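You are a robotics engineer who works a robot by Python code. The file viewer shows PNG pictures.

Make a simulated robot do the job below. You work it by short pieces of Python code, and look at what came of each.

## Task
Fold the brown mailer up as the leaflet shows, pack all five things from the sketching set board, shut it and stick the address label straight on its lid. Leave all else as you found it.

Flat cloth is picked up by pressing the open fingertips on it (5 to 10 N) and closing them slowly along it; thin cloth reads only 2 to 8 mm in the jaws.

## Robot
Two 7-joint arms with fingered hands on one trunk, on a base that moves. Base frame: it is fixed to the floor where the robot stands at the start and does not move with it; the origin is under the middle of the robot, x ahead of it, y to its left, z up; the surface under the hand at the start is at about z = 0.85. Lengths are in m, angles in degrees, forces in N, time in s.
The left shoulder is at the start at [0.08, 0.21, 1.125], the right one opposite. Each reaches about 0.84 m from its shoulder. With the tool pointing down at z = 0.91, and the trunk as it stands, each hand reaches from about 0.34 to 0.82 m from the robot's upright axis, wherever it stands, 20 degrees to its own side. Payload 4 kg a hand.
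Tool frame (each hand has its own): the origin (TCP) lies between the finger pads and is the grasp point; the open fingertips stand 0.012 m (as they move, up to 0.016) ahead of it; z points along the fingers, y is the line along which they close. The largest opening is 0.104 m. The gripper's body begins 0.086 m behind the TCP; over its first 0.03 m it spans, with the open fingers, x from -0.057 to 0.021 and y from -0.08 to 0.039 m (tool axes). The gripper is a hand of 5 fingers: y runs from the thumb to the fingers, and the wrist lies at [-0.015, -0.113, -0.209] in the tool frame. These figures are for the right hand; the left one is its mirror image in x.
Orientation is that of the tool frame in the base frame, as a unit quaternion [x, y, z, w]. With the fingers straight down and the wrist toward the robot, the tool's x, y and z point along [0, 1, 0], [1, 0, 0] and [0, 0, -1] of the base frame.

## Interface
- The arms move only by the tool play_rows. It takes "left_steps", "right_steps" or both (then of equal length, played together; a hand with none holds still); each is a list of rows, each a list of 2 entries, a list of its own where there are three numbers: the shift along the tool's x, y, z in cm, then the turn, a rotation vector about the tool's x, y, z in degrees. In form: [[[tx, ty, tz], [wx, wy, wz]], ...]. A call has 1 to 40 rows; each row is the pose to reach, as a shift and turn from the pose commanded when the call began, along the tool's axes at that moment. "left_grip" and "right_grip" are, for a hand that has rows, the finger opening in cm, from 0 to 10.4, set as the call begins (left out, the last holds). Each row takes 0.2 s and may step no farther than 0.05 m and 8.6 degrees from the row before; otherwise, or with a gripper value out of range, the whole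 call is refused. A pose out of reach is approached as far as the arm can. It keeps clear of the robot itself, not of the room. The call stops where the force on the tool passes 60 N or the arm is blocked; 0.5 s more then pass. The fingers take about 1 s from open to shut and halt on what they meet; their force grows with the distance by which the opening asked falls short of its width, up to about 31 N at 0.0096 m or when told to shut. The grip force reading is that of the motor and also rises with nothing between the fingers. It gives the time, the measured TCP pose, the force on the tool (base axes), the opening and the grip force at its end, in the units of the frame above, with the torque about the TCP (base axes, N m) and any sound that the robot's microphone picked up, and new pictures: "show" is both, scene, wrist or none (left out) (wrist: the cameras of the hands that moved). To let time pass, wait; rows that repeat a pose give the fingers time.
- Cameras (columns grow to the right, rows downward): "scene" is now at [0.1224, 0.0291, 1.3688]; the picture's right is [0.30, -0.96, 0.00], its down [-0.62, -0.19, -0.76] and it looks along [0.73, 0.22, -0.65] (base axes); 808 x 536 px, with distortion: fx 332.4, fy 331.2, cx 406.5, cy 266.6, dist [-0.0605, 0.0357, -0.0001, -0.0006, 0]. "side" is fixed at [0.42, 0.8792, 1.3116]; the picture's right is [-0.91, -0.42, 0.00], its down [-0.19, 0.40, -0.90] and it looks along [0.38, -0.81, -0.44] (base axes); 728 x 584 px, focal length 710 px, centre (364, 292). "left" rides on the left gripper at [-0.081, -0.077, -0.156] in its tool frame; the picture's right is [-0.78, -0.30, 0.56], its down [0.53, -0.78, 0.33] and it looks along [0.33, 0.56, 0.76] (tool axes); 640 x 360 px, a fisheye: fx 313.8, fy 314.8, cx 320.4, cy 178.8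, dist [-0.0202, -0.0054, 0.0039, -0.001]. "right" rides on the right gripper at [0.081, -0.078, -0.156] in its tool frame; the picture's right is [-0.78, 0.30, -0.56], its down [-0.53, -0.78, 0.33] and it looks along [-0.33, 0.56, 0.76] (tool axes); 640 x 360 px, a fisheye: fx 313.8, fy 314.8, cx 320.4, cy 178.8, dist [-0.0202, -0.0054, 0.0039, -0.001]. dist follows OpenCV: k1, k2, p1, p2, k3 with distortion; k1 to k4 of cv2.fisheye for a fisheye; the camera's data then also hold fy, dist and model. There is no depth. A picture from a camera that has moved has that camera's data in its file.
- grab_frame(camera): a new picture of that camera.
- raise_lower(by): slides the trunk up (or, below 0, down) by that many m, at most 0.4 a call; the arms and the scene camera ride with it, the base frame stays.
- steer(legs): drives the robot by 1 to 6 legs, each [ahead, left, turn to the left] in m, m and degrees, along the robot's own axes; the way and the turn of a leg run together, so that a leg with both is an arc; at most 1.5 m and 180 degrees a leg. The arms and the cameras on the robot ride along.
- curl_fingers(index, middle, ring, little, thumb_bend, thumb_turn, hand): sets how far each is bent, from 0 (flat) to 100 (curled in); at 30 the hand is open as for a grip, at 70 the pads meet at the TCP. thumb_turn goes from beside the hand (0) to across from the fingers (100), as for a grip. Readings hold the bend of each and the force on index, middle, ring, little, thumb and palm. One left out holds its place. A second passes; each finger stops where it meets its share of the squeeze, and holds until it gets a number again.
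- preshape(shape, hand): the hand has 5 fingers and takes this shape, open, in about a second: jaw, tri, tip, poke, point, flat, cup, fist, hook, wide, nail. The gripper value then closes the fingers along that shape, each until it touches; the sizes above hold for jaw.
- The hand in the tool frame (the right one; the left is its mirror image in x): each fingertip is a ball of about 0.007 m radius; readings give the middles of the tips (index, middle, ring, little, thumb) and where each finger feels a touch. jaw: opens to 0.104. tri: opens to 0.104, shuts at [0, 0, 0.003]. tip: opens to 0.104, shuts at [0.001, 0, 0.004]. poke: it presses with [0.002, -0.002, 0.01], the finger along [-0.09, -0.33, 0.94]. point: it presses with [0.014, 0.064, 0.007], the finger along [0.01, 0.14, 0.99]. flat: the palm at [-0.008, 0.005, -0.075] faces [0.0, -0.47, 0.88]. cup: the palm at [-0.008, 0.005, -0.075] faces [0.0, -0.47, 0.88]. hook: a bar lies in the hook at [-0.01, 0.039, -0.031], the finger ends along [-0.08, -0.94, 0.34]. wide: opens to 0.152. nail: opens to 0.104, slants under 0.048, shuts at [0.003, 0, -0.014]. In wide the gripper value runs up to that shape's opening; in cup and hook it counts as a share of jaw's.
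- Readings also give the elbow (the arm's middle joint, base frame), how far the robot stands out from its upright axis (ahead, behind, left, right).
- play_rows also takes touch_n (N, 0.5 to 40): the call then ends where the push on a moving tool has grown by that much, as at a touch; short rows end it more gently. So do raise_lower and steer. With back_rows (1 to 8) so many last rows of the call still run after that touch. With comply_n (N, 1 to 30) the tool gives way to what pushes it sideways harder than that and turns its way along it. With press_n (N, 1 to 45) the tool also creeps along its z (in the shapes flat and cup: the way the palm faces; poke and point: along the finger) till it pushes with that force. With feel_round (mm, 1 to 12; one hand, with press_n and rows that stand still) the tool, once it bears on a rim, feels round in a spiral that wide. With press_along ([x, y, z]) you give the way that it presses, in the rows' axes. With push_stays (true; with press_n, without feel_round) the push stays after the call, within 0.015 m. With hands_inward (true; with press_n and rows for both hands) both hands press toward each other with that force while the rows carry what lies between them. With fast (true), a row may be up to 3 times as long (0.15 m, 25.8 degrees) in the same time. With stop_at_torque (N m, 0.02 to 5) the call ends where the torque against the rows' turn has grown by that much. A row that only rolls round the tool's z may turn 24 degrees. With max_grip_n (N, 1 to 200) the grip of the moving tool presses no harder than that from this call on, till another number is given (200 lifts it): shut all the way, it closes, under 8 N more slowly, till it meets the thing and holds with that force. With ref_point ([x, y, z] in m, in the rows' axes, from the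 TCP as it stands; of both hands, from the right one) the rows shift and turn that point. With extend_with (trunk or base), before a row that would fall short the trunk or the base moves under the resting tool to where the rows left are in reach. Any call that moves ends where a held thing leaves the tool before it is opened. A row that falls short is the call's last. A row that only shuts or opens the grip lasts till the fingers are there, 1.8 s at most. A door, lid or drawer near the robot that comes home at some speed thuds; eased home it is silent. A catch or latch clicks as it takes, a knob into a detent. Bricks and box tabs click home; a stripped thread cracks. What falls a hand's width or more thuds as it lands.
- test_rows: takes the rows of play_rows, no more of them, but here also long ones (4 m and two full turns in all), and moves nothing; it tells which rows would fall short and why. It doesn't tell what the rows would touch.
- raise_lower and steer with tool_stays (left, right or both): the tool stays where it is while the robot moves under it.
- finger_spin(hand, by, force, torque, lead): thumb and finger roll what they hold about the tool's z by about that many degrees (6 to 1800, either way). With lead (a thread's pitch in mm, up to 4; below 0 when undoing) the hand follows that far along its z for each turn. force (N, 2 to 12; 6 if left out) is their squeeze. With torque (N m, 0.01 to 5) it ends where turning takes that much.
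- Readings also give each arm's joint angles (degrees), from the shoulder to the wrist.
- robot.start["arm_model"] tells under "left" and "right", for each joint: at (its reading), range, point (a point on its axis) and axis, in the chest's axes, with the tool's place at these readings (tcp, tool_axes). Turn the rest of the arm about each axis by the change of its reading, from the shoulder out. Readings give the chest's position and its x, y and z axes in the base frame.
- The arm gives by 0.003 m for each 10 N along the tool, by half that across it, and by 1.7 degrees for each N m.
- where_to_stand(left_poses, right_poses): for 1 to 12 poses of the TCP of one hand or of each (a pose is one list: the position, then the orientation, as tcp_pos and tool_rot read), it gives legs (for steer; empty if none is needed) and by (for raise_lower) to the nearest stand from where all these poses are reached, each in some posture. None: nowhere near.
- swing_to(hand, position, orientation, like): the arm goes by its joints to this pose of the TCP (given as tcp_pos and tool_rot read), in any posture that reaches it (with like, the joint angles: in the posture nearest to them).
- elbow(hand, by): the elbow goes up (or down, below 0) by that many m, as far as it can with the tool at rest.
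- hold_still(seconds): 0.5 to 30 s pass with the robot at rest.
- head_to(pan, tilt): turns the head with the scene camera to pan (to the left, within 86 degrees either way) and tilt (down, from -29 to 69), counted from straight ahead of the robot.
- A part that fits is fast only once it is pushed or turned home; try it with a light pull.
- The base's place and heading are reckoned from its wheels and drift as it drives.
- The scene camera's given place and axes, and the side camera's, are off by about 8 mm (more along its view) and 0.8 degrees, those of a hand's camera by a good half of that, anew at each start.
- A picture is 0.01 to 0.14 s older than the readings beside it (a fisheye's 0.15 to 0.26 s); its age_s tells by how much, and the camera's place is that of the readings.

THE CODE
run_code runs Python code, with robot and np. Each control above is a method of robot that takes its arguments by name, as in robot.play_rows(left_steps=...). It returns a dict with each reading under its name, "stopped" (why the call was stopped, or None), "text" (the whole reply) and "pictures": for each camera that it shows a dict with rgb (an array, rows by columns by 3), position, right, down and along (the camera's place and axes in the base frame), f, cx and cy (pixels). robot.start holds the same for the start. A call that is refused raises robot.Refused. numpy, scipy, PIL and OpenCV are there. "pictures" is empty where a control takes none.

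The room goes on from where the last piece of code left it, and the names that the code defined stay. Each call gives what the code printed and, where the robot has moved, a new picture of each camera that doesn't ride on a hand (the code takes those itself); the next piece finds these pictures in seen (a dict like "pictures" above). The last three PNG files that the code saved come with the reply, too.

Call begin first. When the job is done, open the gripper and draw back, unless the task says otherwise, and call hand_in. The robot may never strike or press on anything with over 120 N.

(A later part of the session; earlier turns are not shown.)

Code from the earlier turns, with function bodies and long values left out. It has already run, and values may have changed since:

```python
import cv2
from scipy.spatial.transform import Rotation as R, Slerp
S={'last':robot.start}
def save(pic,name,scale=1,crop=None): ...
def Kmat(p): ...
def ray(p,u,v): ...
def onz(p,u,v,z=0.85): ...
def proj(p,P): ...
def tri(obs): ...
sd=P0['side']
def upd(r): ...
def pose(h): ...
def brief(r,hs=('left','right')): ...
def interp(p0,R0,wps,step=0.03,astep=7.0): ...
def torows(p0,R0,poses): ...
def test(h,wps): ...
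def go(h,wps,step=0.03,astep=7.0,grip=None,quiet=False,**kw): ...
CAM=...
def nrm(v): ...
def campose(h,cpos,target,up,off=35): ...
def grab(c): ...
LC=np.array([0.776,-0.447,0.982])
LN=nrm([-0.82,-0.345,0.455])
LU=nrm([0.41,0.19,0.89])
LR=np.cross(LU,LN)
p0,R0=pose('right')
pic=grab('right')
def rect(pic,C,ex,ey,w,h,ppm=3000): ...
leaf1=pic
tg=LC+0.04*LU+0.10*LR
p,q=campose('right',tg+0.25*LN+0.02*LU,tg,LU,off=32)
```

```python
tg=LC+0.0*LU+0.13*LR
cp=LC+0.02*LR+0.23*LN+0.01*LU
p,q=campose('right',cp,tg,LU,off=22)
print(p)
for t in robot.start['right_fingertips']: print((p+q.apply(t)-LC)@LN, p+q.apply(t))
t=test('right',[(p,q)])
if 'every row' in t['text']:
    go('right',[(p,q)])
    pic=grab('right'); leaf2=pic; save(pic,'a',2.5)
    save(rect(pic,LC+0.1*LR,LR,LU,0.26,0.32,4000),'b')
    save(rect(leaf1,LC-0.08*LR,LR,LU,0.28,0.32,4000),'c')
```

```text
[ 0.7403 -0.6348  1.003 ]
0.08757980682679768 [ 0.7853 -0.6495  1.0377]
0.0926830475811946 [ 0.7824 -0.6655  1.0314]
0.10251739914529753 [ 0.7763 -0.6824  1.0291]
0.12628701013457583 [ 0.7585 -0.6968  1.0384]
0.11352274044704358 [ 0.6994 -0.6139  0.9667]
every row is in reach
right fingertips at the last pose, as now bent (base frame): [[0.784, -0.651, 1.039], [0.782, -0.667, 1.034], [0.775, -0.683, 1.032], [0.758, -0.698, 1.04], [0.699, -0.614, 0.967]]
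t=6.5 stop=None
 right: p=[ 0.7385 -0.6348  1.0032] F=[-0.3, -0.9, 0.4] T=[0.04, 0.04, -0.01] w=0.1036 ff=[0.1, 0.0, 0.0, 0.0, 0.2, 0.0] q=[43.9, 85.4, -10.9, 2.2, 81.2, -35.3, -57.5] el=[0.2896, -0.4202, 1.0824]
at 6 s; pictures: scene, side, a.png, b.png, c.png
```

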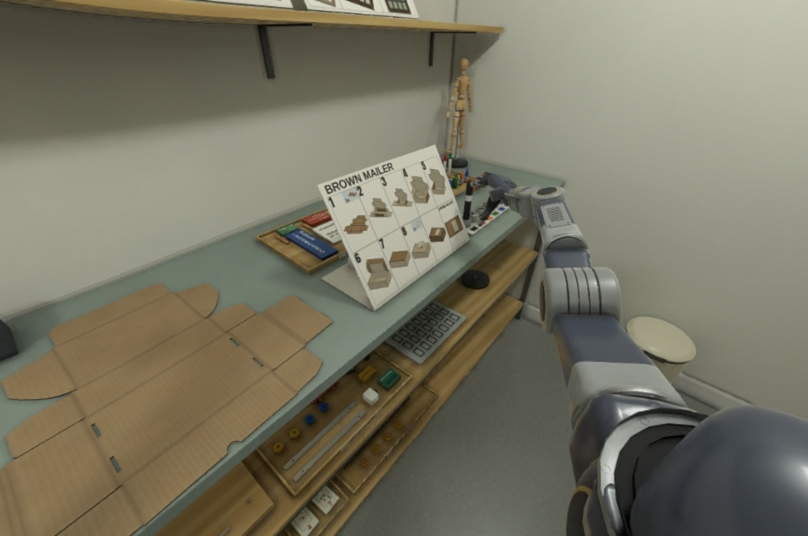

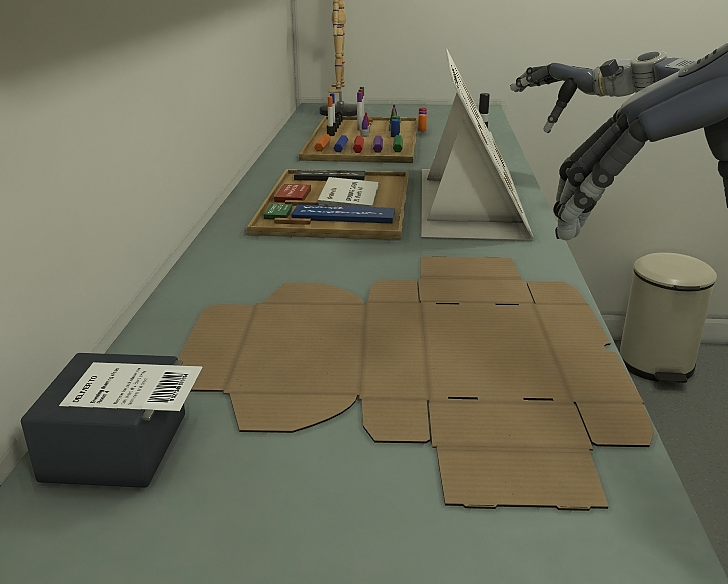

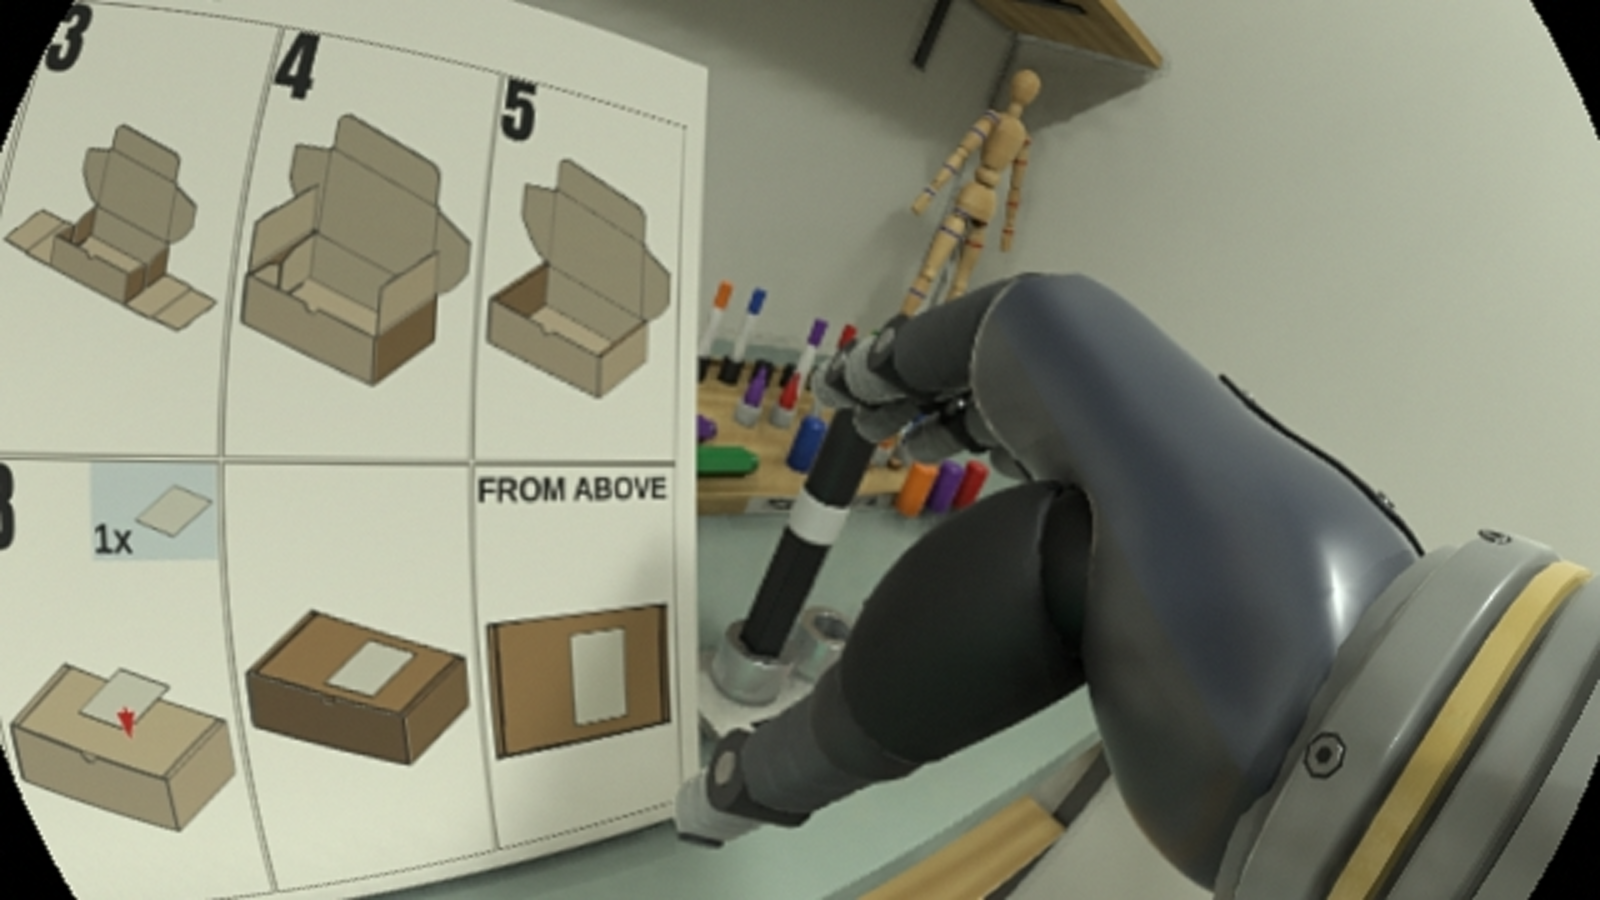

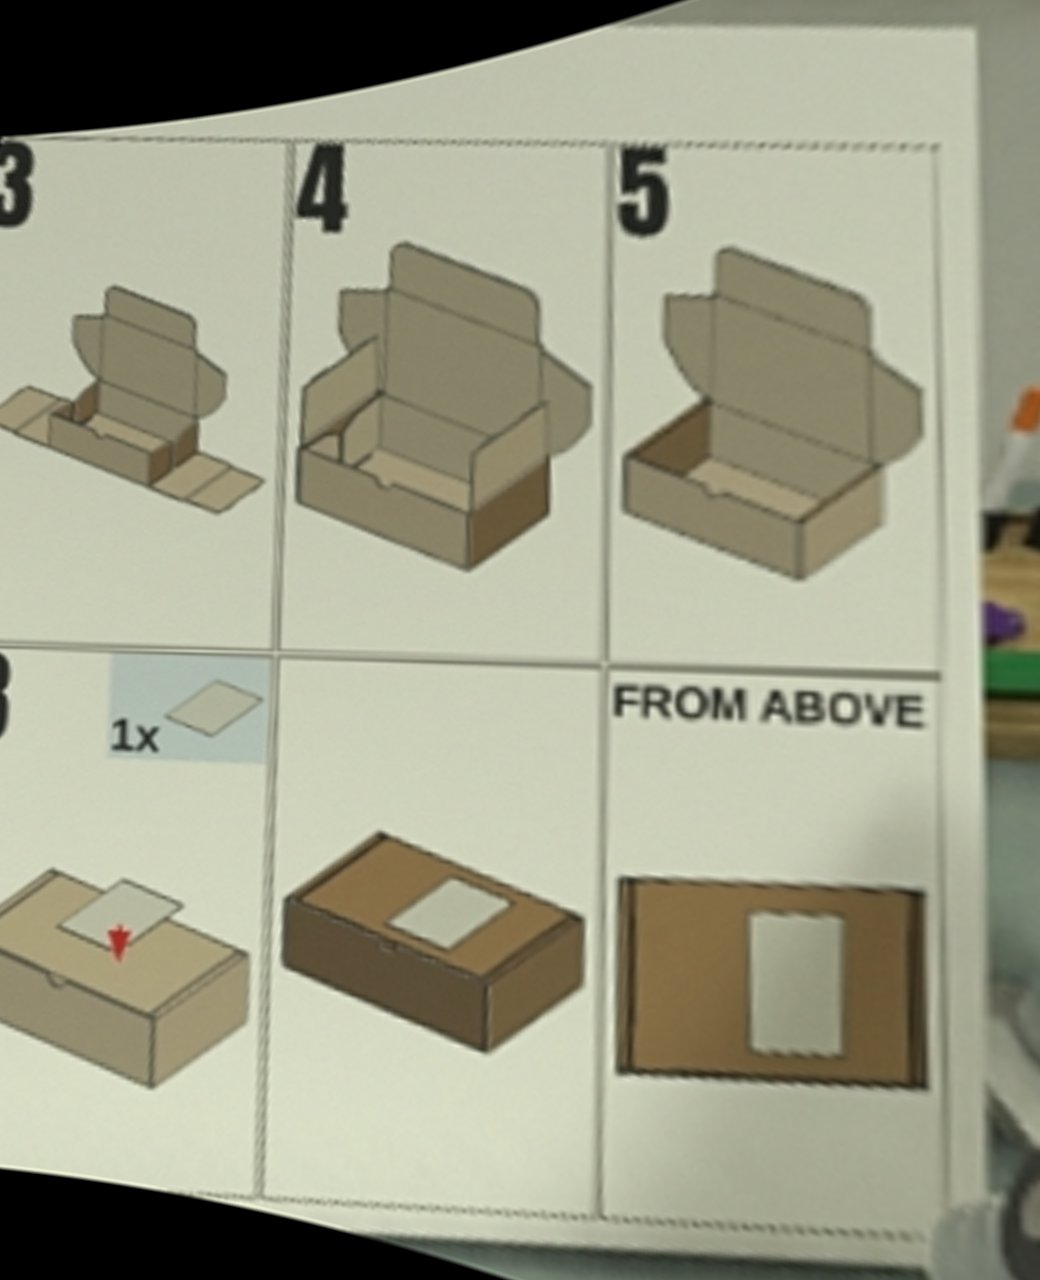

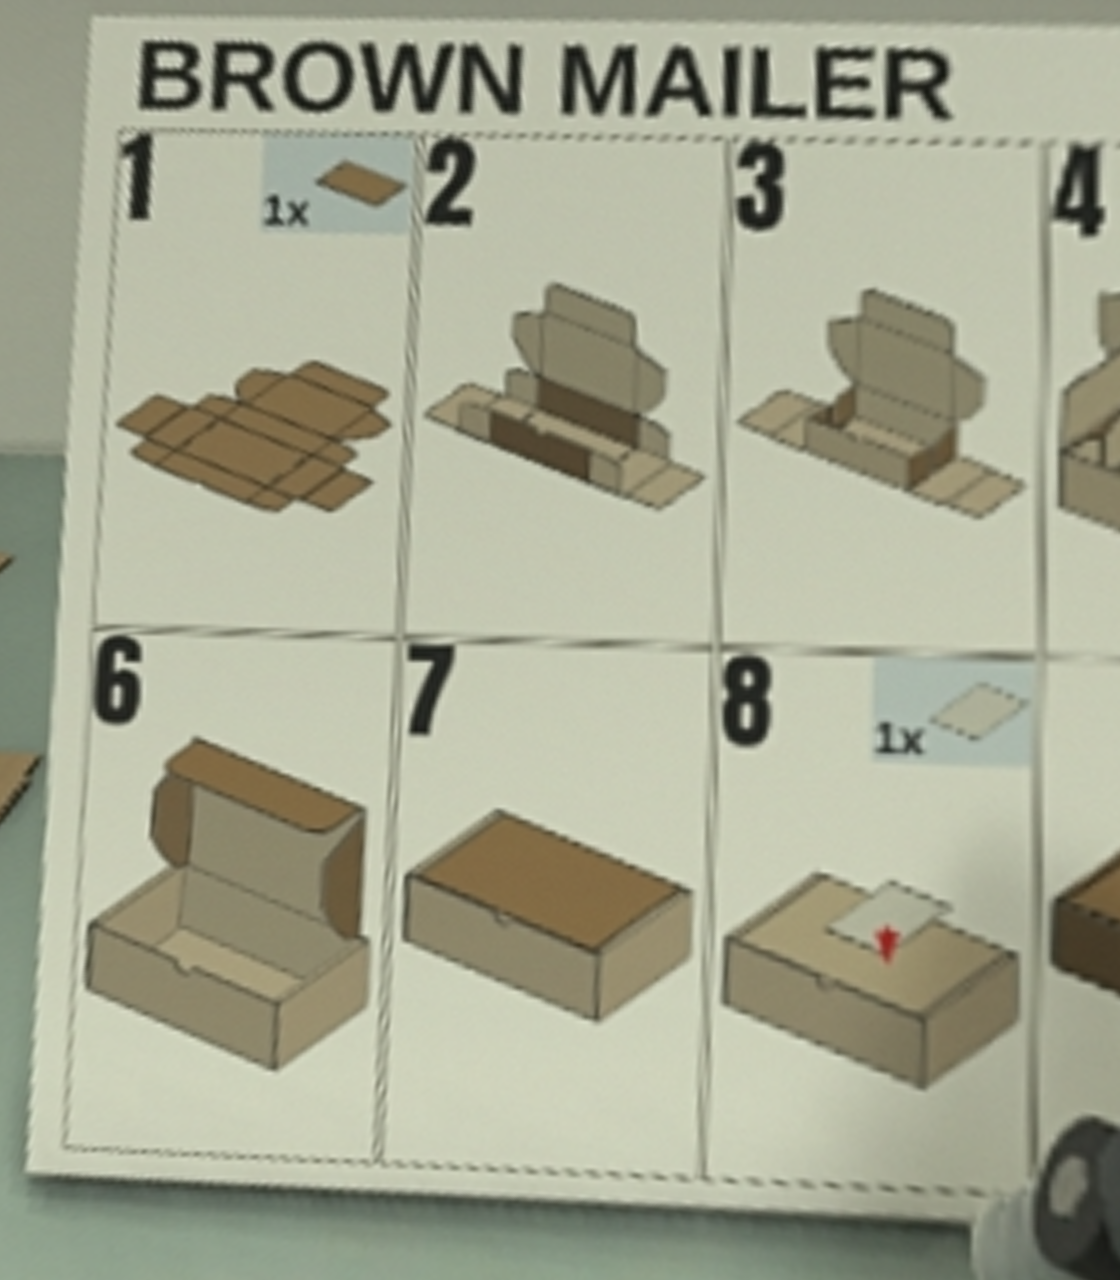

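```python
def Rdown(yaw=0,pitch=0,roll=0):
    # yaw about world z; pitch>0: fingers tilt forward (away from wrist); roll about forward axis
    B=R.from_matrix(np.array([[0,1,0],[1,0,0],[0,0,-1.]]).T)
    return R.from_euler('z',yaw,degrees=True)*R.from_euler('x',roll,degrees=True)*R.from_euler('y',-pitch,degrees=True)*B
go('right',[([0.60,-0.56,1.03],Rdown(10,40)),([0.50,-0.33,1.05],Rdown(20,30))],step=0.04)
r=upd(robot.head_to(pan=12,tilt=45))
sc=r['pictures']['scene']; sd=grab('side')
TH=np.radians(23.2); EX=np.array([np.cos(TH),np.sin(TH),0]); EY=np.array([-np.sin(TH),np.cos(TH),0]); EZ=np.array([0,0,1.])
MC=np.array([0.608,0.108,0.853])
def grid(img,w,h,ppm,stepm=0.05,off=(0,0)):
    img=img.copy()
    for k in np.arange(-20,21):
        x=int(round((k*stepm-off[0]+w/2)*ppm)); y=int(round((h/2-(k*stepm-off[1]))*ppm))
        if 0<=x<img.shape[1]:
            cv2.line(img,(x,0),(x,12),(255,255,0),1); cv2.putText(img,f'{-k*stepm*100:.0f}',(x-8,26),0,0.45,(255,255,0),1)
        if 0<=y<img.shape[0]:
            cv2.line(img,(0,y),(12,y),(255,255,0),1); cv2.putText(img,f'{k*stepm*100:.0f}',(14,y+4),0,0.45,(255,255,0),1)
        for m in np.arange(-20,21):
            yy=int(round((h/2-(m*stepm-off[1]))*ppm))
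            if 0<=x<img.shape[1] and 0<=yy<img.shape[0]: cv2.drawMarker(img,(x,yy),(255,255,0),cv2.MARKER_CROSS,5,1)
    return img
save(grid(rect(sc,MC+0.1*EX,-EY,EX,0.7,0.6,2000),0.7,0.6,2000,off=(0,0.1)),'a')
save(grid(rect(sd,MC+0.1*EX,-EY,EX,0.7,0.6,2000),0.7,0.6,2000,off=(0,0.1)),'b')
save(sd,'c',2.5,(160,240,680,520))
```

```text
t=10.0 stop=None
 right: p=[ 0.5039 -0.329   1.0518] F=[0.2, -0.5, -0.3] T=[0.0, 0.01, 0.0] w=0.1036 ff=[0.1, 0.0, 0.1, 0.1, 0.0, 0.0] q=[67.1, 50.5, -32.4, 109.4, 68.8, -80.8, -13.4] el=[0.1546, -0.4185, 0.9228]
at 12 s; pictures: scene, side, a.png, b.png, c.png
```

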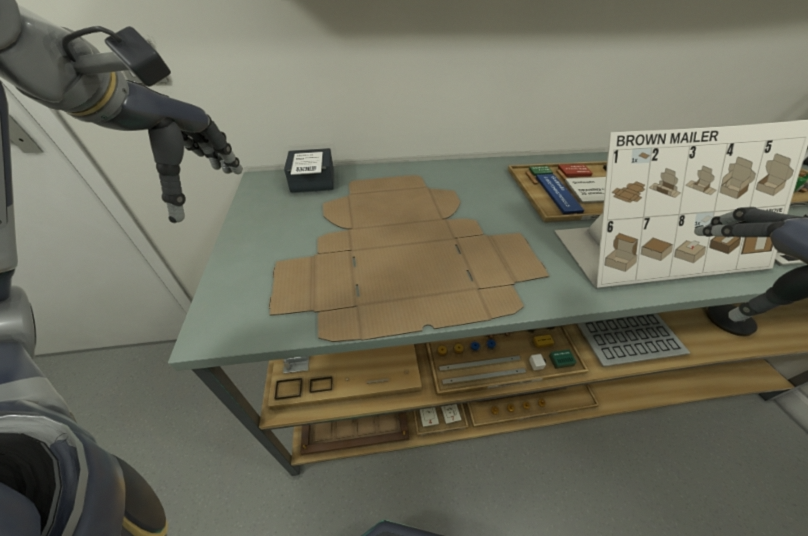

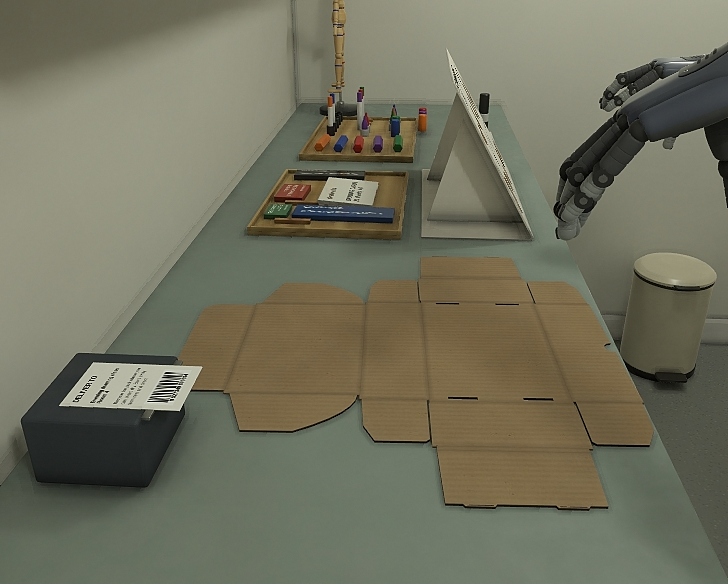

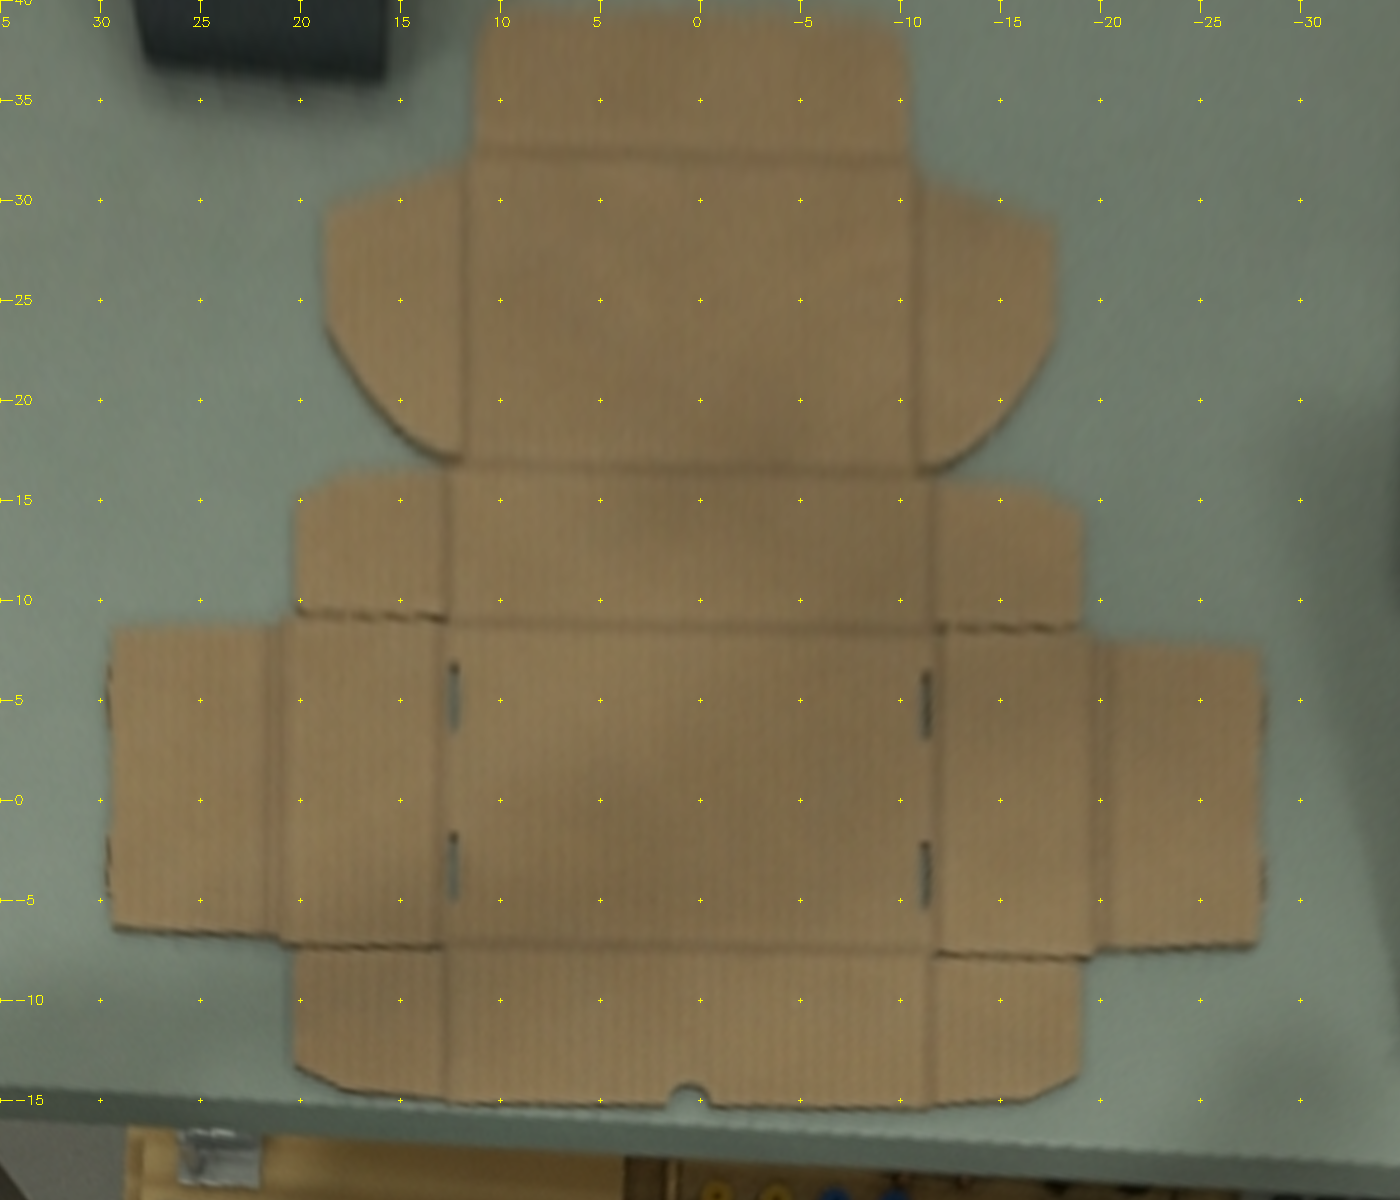

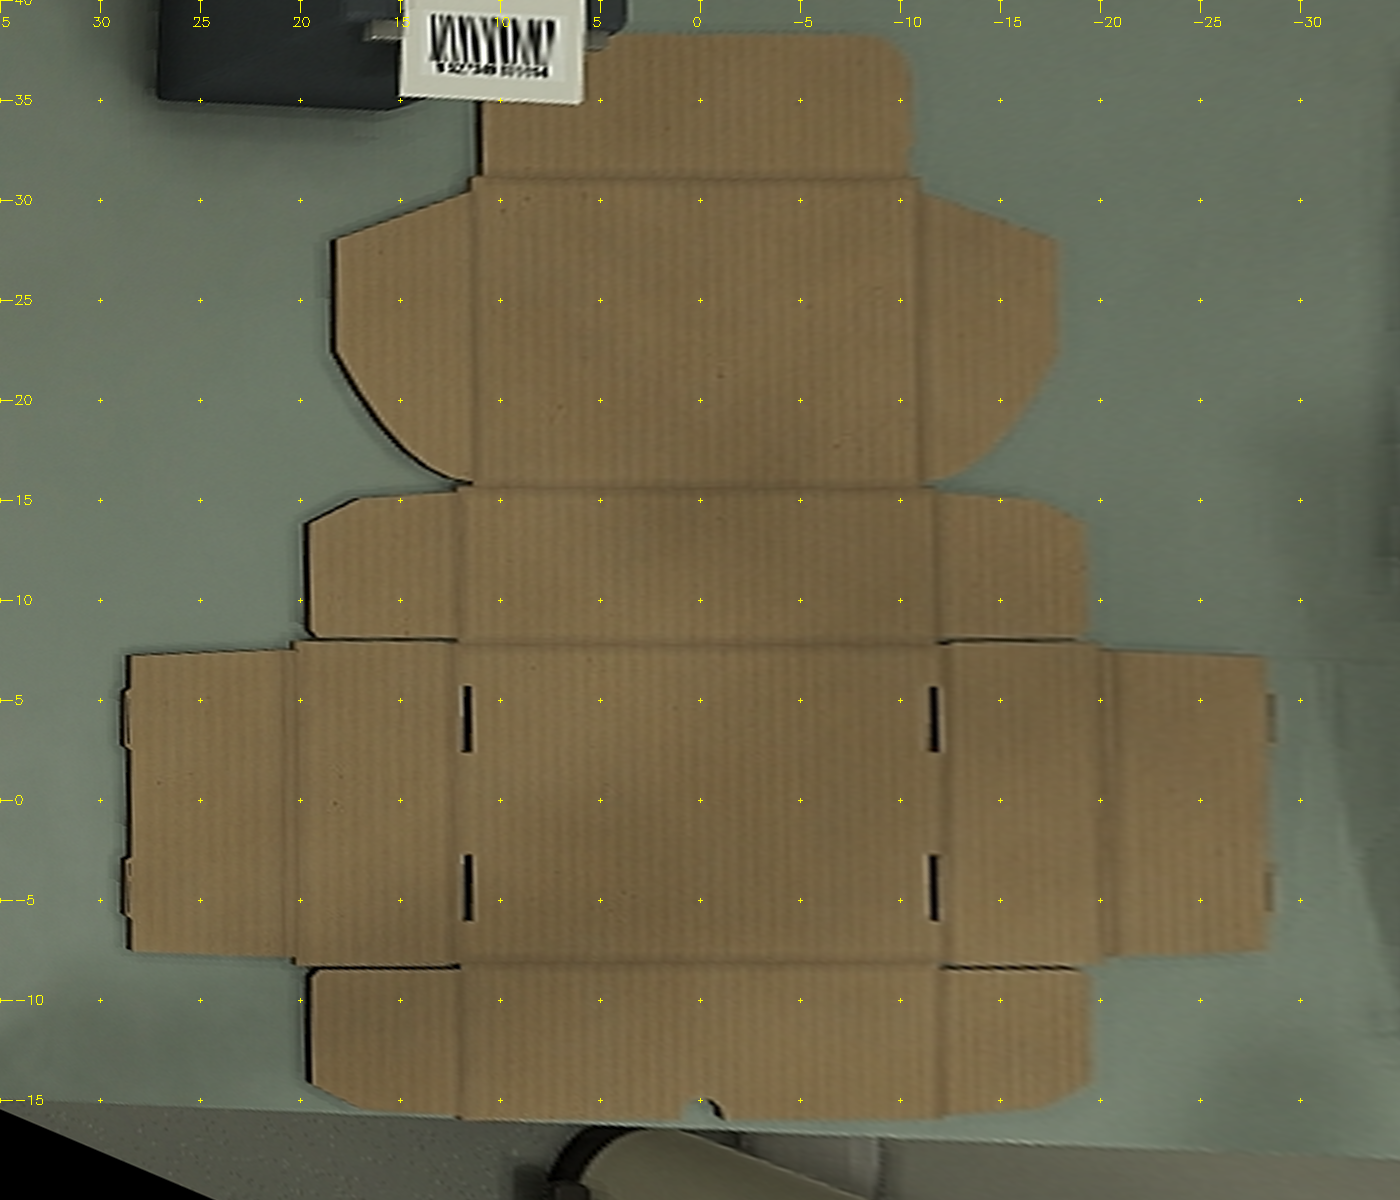

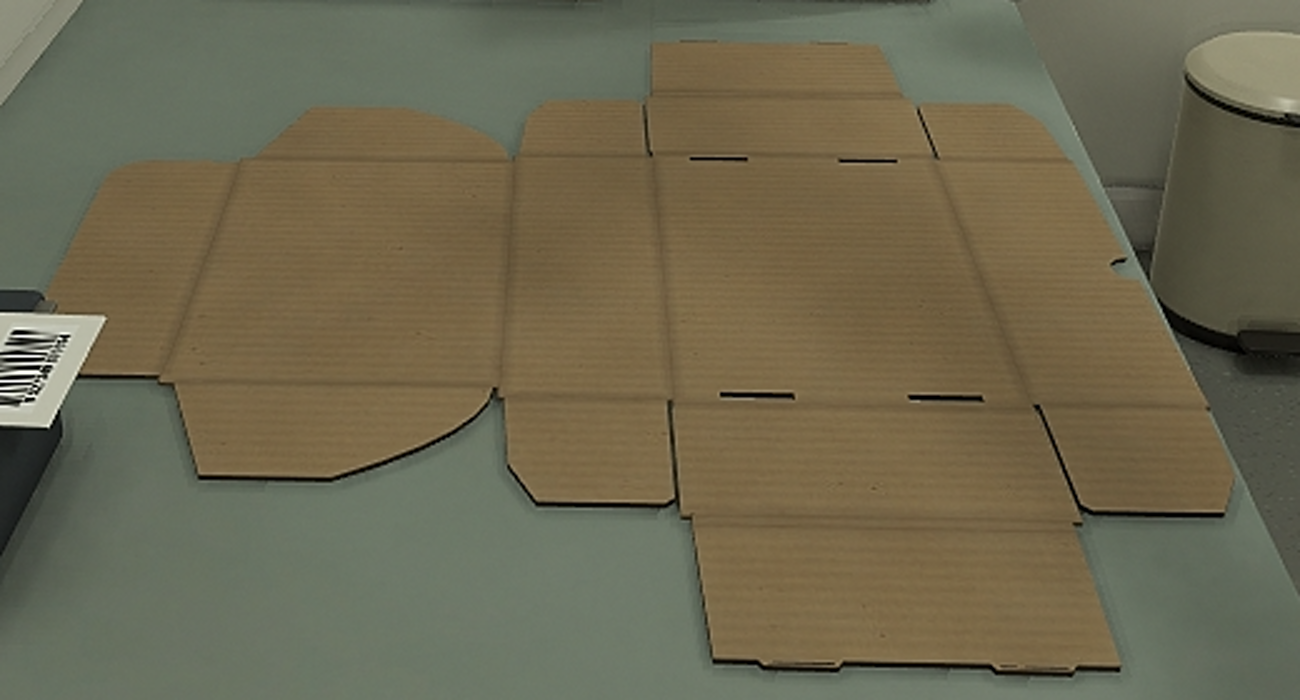

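```python
pL=np.array([0.58,0.53,1.13])
t=test('left',[(pL,Rdown(25,15))])
if 'every row' in t['text']:
    go('left',[(pL,Rdown(25,15))])
    r=upd(robot.preshape(shape='nail',hand='left')); print(r['left_bend'],r['left_fingertips'])
    ims=[]
    for g in (10.4,4.5,2.5,0.5):
        r=upd(robot.play_rows(left_steps=[[[0,0,0],[0,0,0]]]*3,left_grip=g)); print(g,r['left_grip_width'],r['left_bend'],r['left_fingertips'],r['left_tcp_pos'])
        ims.append(grab('side')['rgb'])
    save(np.vstack([np.hstack(ims[:2]),np.hstack(ims[2:])]),'a')
```

```text
every row is in reach
left fingertips at the last pose, as now bent (base frame): [[0.632, 0.549, 1.142], [0.626, 0.565, 1.142], [0.618, 0.58, 1.146], [0.605, 0.59, 1.163], [0.527, 0.506, 1.113]]
t=14.3 stop=None
 left: p=[0.5779 0.5294 1.1289] F=[0.5, 0.2, 0.4] T=[-0.01, 0.04, 0.01] w=0.1036 ff=[0.0, 0.0, 0.0, 0.0, 0.1, 0.1] q=[64.8, 88.3, -46.4, 71.2, 52.3, -80.8, 18.0] el=[0.1922, 0.4865, 1.1058]
[31.0, 92.0, 93.0, 93.0, 30.0, 97.0] [[-0.0015, 0.059, 0.0033], [0.0089, -0.0042, -0.0449], [0.0245, -0.0068, -0.052], [0.0373, -0.009, -0.057], [0.0007, -0.0588, 0.0024]]
10.4 0.1036 [30.0, 93.0, 95.0, 96.0, 30.0, 97.0] [[-0.0006, 0.0574, 0.0025], [0.0092, -0.0036, -0.0469], [0.0252, -0.0072, -0.0556], [0.0358, -0.0076, -0.0613], [-0.0003, -0.0596, 0.0015]] [0.5778, 0.5296, 1.1288]
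4.5 0.0444 [61.0, 93.0, 95.0, 96.0, 40.0, 100.0] [[-0.0013, 0.0299, -0.0136], [0.0092, -0.0036, -0.0469], [0.0252, -0.0072, -0.0556], [0.0369, -0.0084, -0.0617], [-0.0008, -0.0296, -0.0152]] [0.5778, 0.5296, 1.1288]
2.5 0.0249 [71.0, 93.0, 95.0, 96.0, 50.0, 100.0] [[-0.0017, 0.0196, -0.0146], [0.0091, -0.0039, -0.0485], [0.0252, -0.0072, -0.0556], [0.0358, -0.0082, -0.0625], [-0.0019, -0.0196, -0.0155]] [0.5778, 0.5296, 1.1288]
0.5 0.0051 [75.0, 93.0, 95.0, 96.0, 50.0, 100.0] [[-0.0047, 0.0092, -0.014], [0.0089, -0.0037, -0.0476], [0.0255, -0.007, -0.0558], [0.0358, -0.0082, -0.0625], [-0.0031, -0.0102, -0.0151]] [0.5778, 0.5296, 1.1288]
at 21 s; pictures: scene, side, a.png
```

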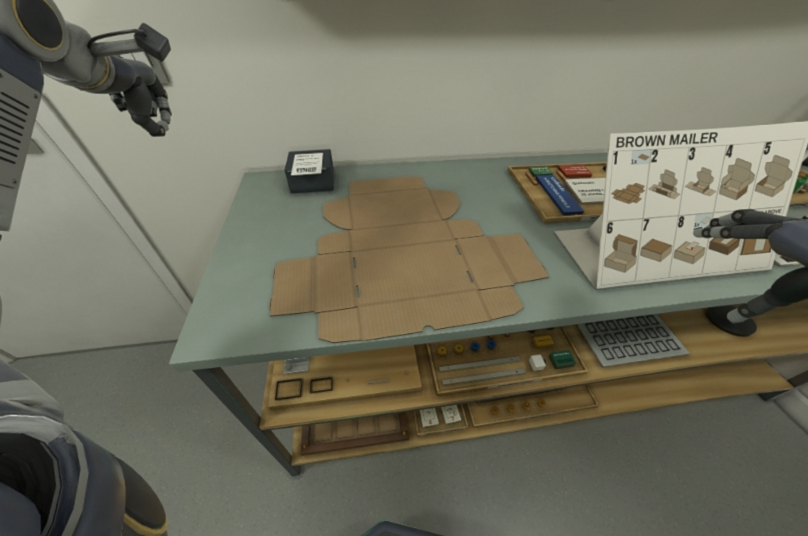

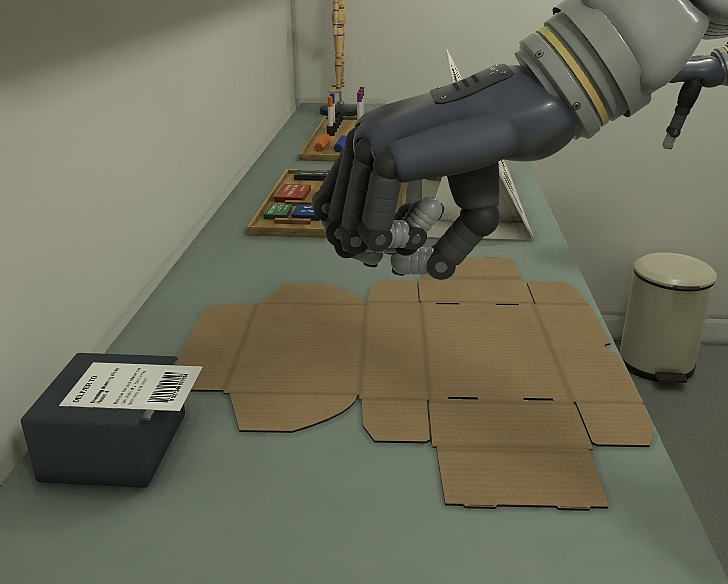

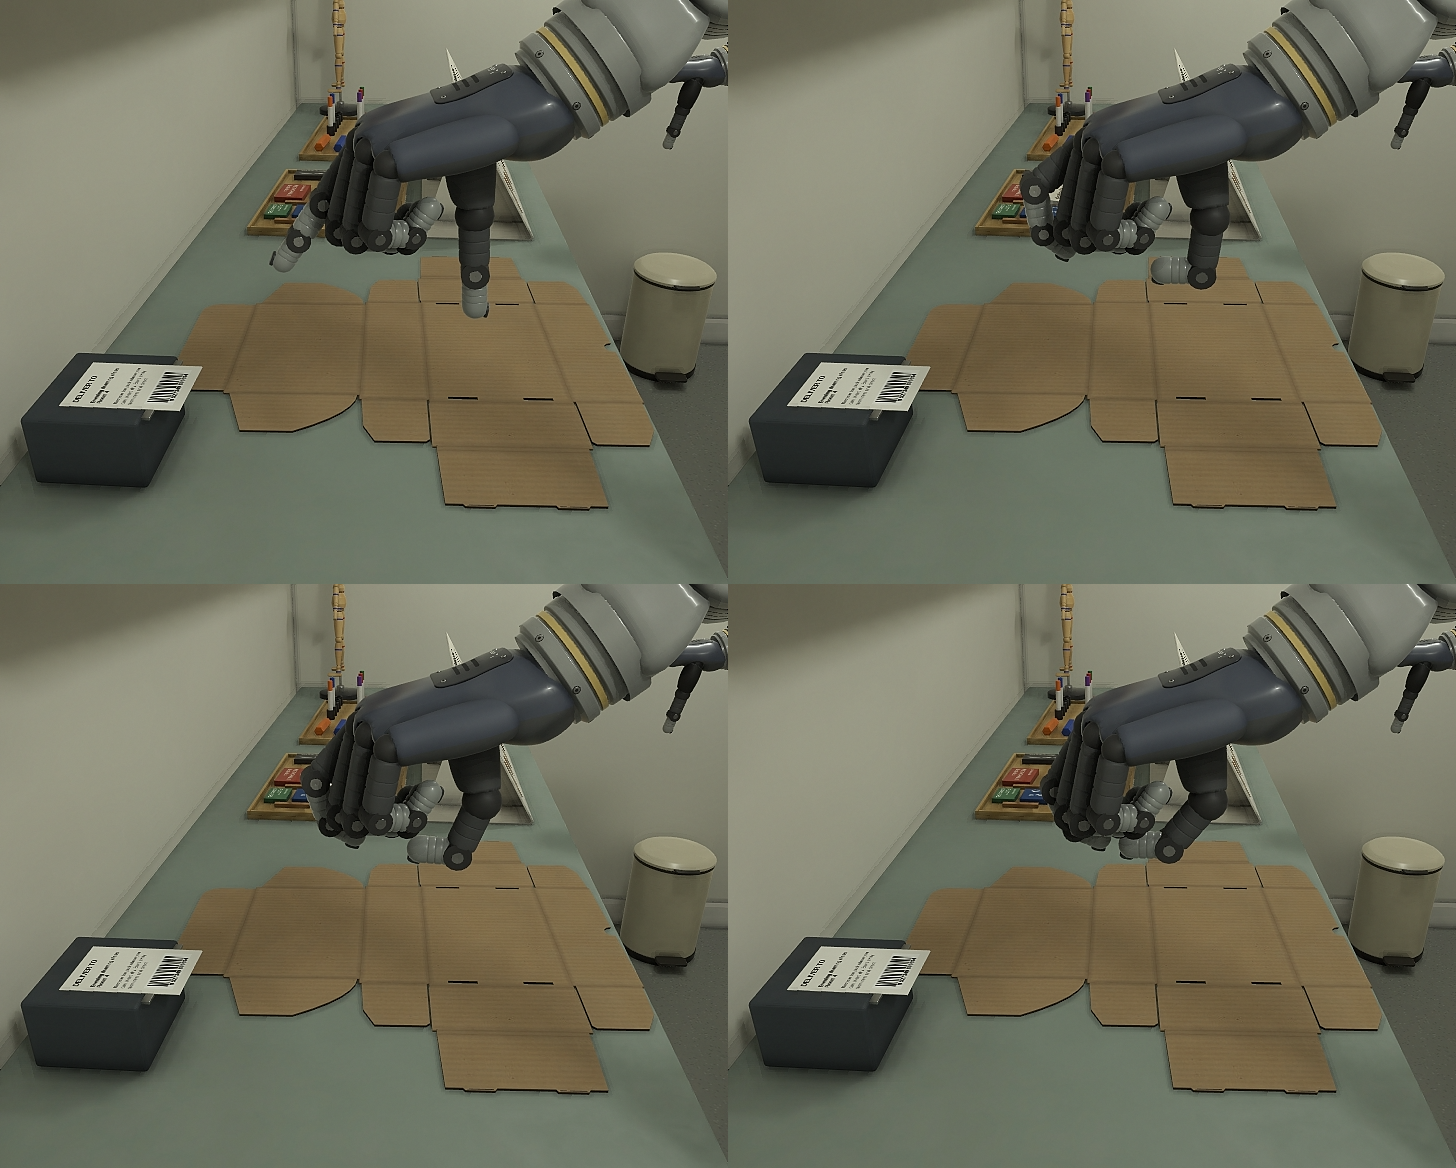

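```python
out=[]
for i,c in ((0,(260,215,330,285)),(0,(440,260,510,330)),(1,(300,205,370,275)),(1,(410,235,480,305))):
    out.append(cv2.resize(ims[i][c[1]:c[3],c[0]:c[2]],None,fx=5,fy=5,interpolation=cv2.INTER_CUBIC))
save(np.hstack(out),'b')
ims2=[];SH={}
for shp,g in (('point',None),('poke',None),('hook',None),('flat',None),('jaw',0.6),('tip',0.6)):
    r=upd(robot.preshape(shape=shp,hand='left'))
    if g is not None: r=upd(robot.play_rows(left_steps=[[[0,0,0],[0,0,0]]]*3,left_grip=g))
    print(shp,r['left_bend'],r['left_fingertips']); SH[shp]=r['left_fingertips']
    ims2.append(grab('side')['rgb'][20:340,170:650])
save(np.vstack([np.hstack(ims2[:3]),np.hstack(ims2[3:])]),'a')
```

```text
point [28.0, 97.0, 96.0, 95.0, 100.0, 58.0] [[-0.0136, 0.0636, -0.0009], [0.0097, -0.0079, -0.0521], [0.025, -0.0107, -0.0572], [0.038, -0.0116, -0.0603], [-0.0185, 0.0327, -0.0268]]
poke [71.0, 92.0, 93.0, 93.0, 100.0, 95.0] [[-0.0016, 0.0029, 0.0034], [0.0085, -0.0034, -0.0451], [0.0253, -0.0063, -0.0518], [0.0377, -0.0079, -0.0566], [-0.0108, 0.0016, -0.0391]]
hook [56.0, 48.0, 57.0, 64.0, 78.0, 14.0] [[-0.0077, 0.0348, -0.0149], [0.0102, 0.0414, -0.0075], [0.0285, 0.0316, -0.0154], [0.0467, 0.0234, -0.0295], [-0.0489, 0.0484, -0.0411]]
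flat [4.0, 2.0, 5.0, 7.0, 33.0, 9.0] [[-0.0111, 0.0924, -0.021], [0.0096, 0.1024, -0.0168], [0.032, 0.0935, -0.0193], [0.0534, 0.0723, -0.0321], [-0.041, 0.055, -0.0461]]
jaw [68.0, 68.0, 67.0, 67.0, 68.0, 100.0] [[-0.0063, 0.0085, 0.0038], [0.0111, 0.01, 0.0037], [0.0271, 0.0111, 0.0014], [0.0425, 0.0131, -0.0125], [-0.0002, -0.0108, 0.003]]
tip [67.0, 93.0, 95.0, 96.0, 68.0, 100.0] [[-0.0016, 0.0093, 0.0038], [0.009, -0.0038, -0.0464], [0.0247, -0.0068, -0.0567], [0.0357, -0.0081, -0.0623], [0.0004, -0.0103, 0.003]]
at 34 s; pictures: scene, side, b.png, a.png
```

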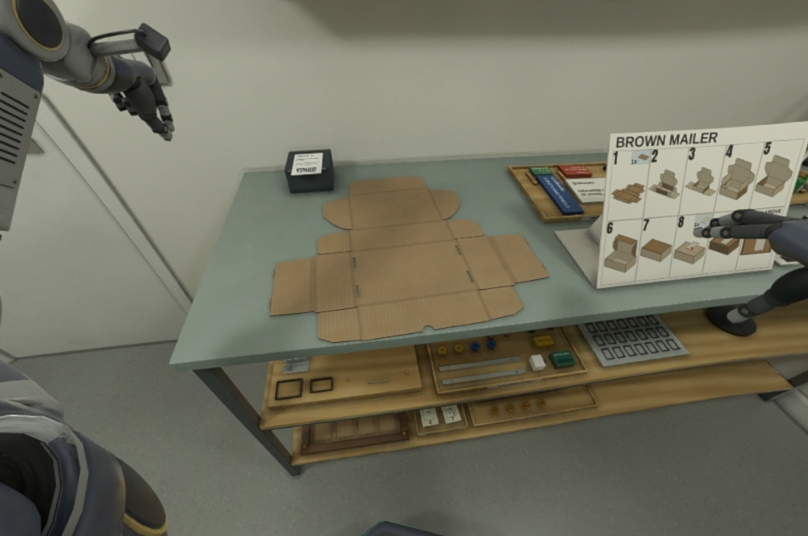

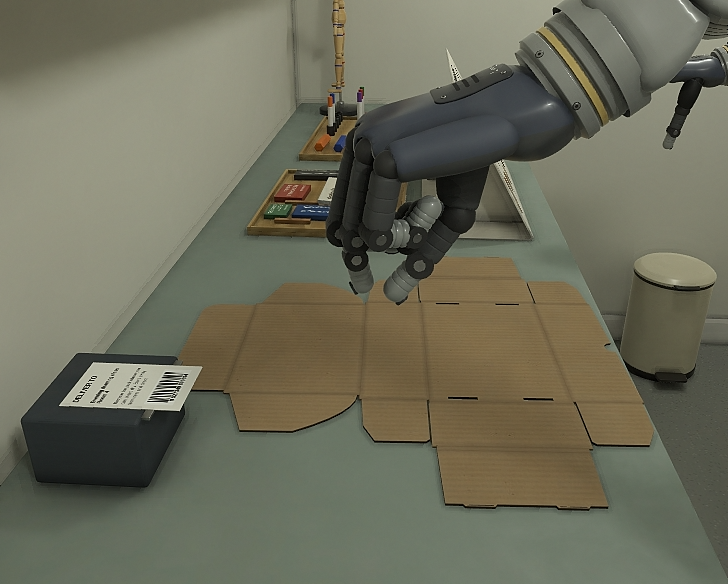

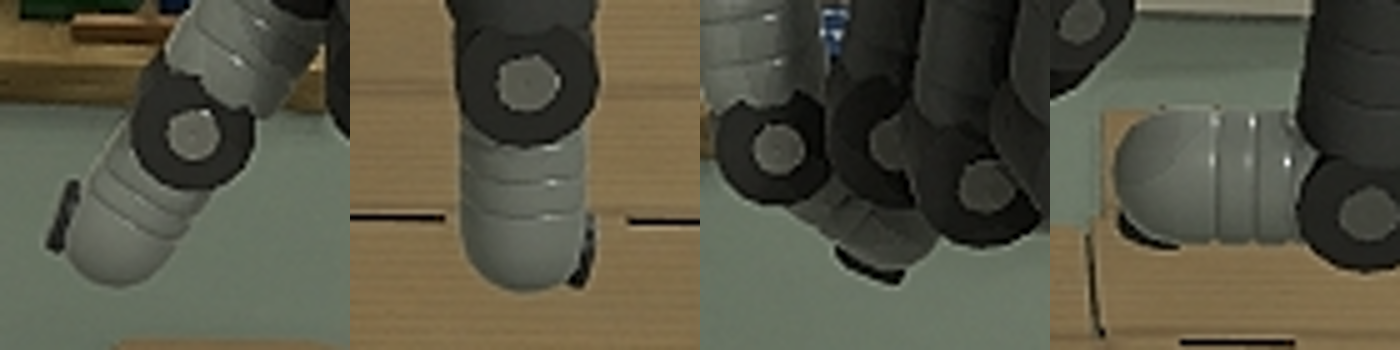

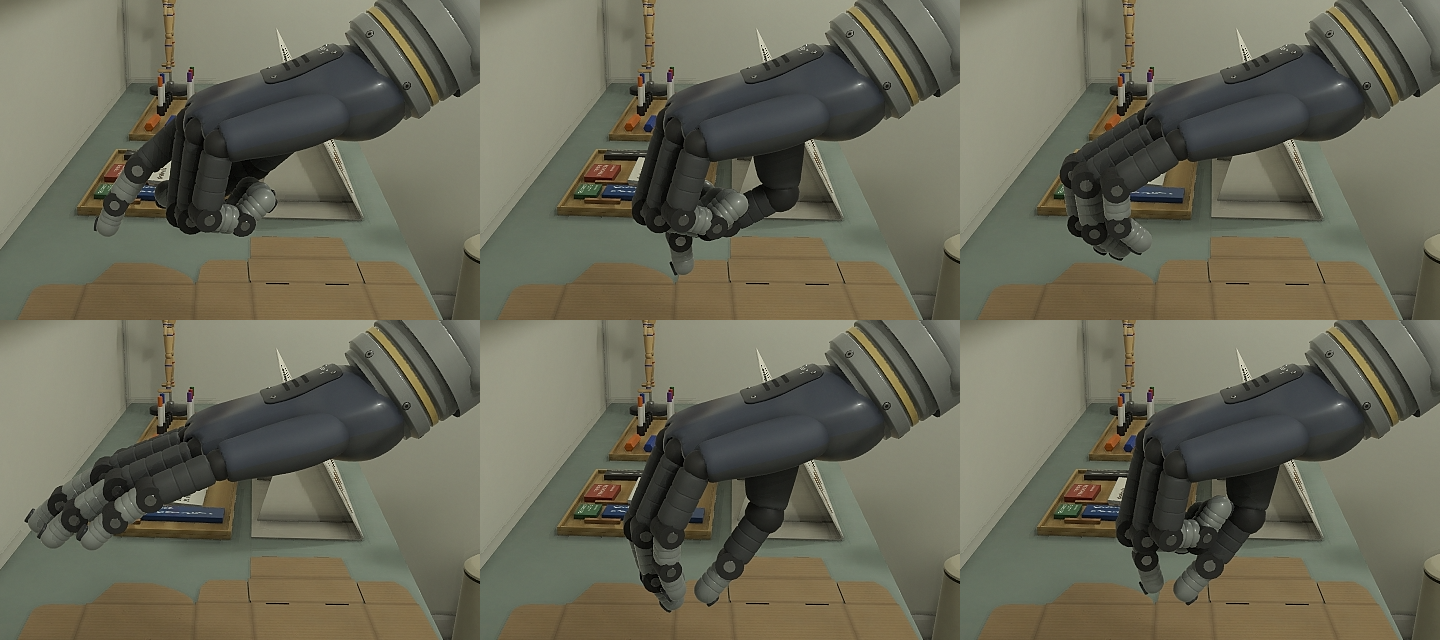

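```python
upd(robot.preshape(shape='jaw',hand='left'))
go('left',[([0.46,0.27,1.10],Rdown(-10,25))],step=0.04)
go('right',[([0.44,-0.25,1.10],Rdown(10,25))],step=0.04)
r=upd(robot.steer(legs=[[0,0,23.0]])); print(r['robot x, y, heading'], r['stands out'])
x,y,hd=r['robot x, y, heading']; hd=np.radians(hd)
d=(MC-0.56*EX+0.02*EY)[:2]-[x,y]
r=upd(robot.steer(legs=[[float(d@[np.cos(hd),np.sin(hd)]),float(d@[-np.sin(hd),np.cos(hd)]),0]])); print(r['robot x, y, heading'])
r=upd(robot.raise_lower(by=0.08))
r=upd(robot.head_to(pan=0,tilt=50)); print(r['text'])
```

```text
t=37.1 stop=None
 left: p=[0.4617 0.2709 1.0971] F=[1.1, -0.2, 0.0] T=[-0.01, 0.0, 0.02] w=0.0982 ff=[0.1, 0.1, 0.0, 0.1, 0.1, 0.1] q=[70.8, 70.7, -42.2, 123.7, 65.8, -85.1, 24.1] el=[0.1547, 0.4792, 1.0143]
t=38.3 stop=None
 right: p=[ 0.4396 -0.2498  1.1017] F=[0.7, -0.3, 0.0] T=[-0.03, 0.04, 0.02] w=0.1036 ff=[0.0, 0.0, 0.1, 0.1, 0.0, 0.1] q=[60.7, 66.1, -31.4, 128.3, 62.0, -98.6, 24.7] el=[0.2003, -0.4486, 0.9884]
[0.0001, 0.0007, 22.6] [0.529, 0.27, 0.553, 0.525]
[0.0811, -0.0968, 22.6]
time_s: 44.4
left_tcp_pos: [0.4066, 0.3312, 1.1788]
left_tool_rot: [0.609, 0.763, 0.171, 0.135]
left_ft_force: [0.2, 0.2, -0.6]
left_ft_torque: [-0.01, -0.02, -0.01]
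left_grip_width: 0.0982
left_finger_force: 0.0
left_shape: jaw
left_bend: [31.0, 30.0, 30.0, 34.0, 33.0, 97.0]
left_finger forces: [0.1, 0.0, 0.1, 0.0, 0.0, 0.1]
left_fingertips: [[-0.0062, 0.0571, 0.0032], [0.0104, 0.0595, 0.0042], [0.0277, 0.0588, 0.0001], [0.0416, 0.0545, -0.0172], [-0.0002, -0.0587, 0.002]]
left_joint angles: [70.7, 70.9, -42.1, 123.6, 65.9, -85.1, 24.1]
left_elbow: [0.0467, 0.4078, 1.0937]
right_tcp_pos: [0.5841, -0.1572, 1.1823]
right_tool_rot: [0.468, 0.857, 0.19, 0.104]
right_ft_force: [-0.5, -0.2, -0.6]
right_ft_torque: [0.04, 0.05, -0.01]
right_grip_width: 0.1036
right_finger_force: 0.1
right_shape: jaw
right_bend: [30.0, 30.0, 30.0, 30.0, 30.0, 97.0]
right_finger forces: [0.1, 0.0, 0.1, 0.0, 0.0, 0.1]
right_fingertips: [[0.0067, 0.0582, 0.0031], [-0.0107, 0.0582, 0.0046], [-0.0285, 0.0585, 0.001], [-0.0431, 0.0567, -0.0188], [-0.0004, -0.0586, 0.0014]]
right_joint angles: [60.8, 66.2, -31.3, 128.0, 62.3, -98.5, 24.5]
right_elbow: [0.4394, -0.4315, 1.0674]
trunk travel left (down, up): [-0.581, 0.259]
robot x, y, heading: [0.0811, -0.0968, 22.6]
stands out: [0.529, 0.27, 0.553, 0.525]
chest position: [0.0862, -0.0946, 1.2055]
chest axes: [[0.9233, 0.3841, -0.0019], [-0.3841, 0.9233, -0.0001], [0.0017, 0.0009, 1.0]]
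head pan, tilt: [0.0, 50.1]
at 44 s; pictures: scene, side
```

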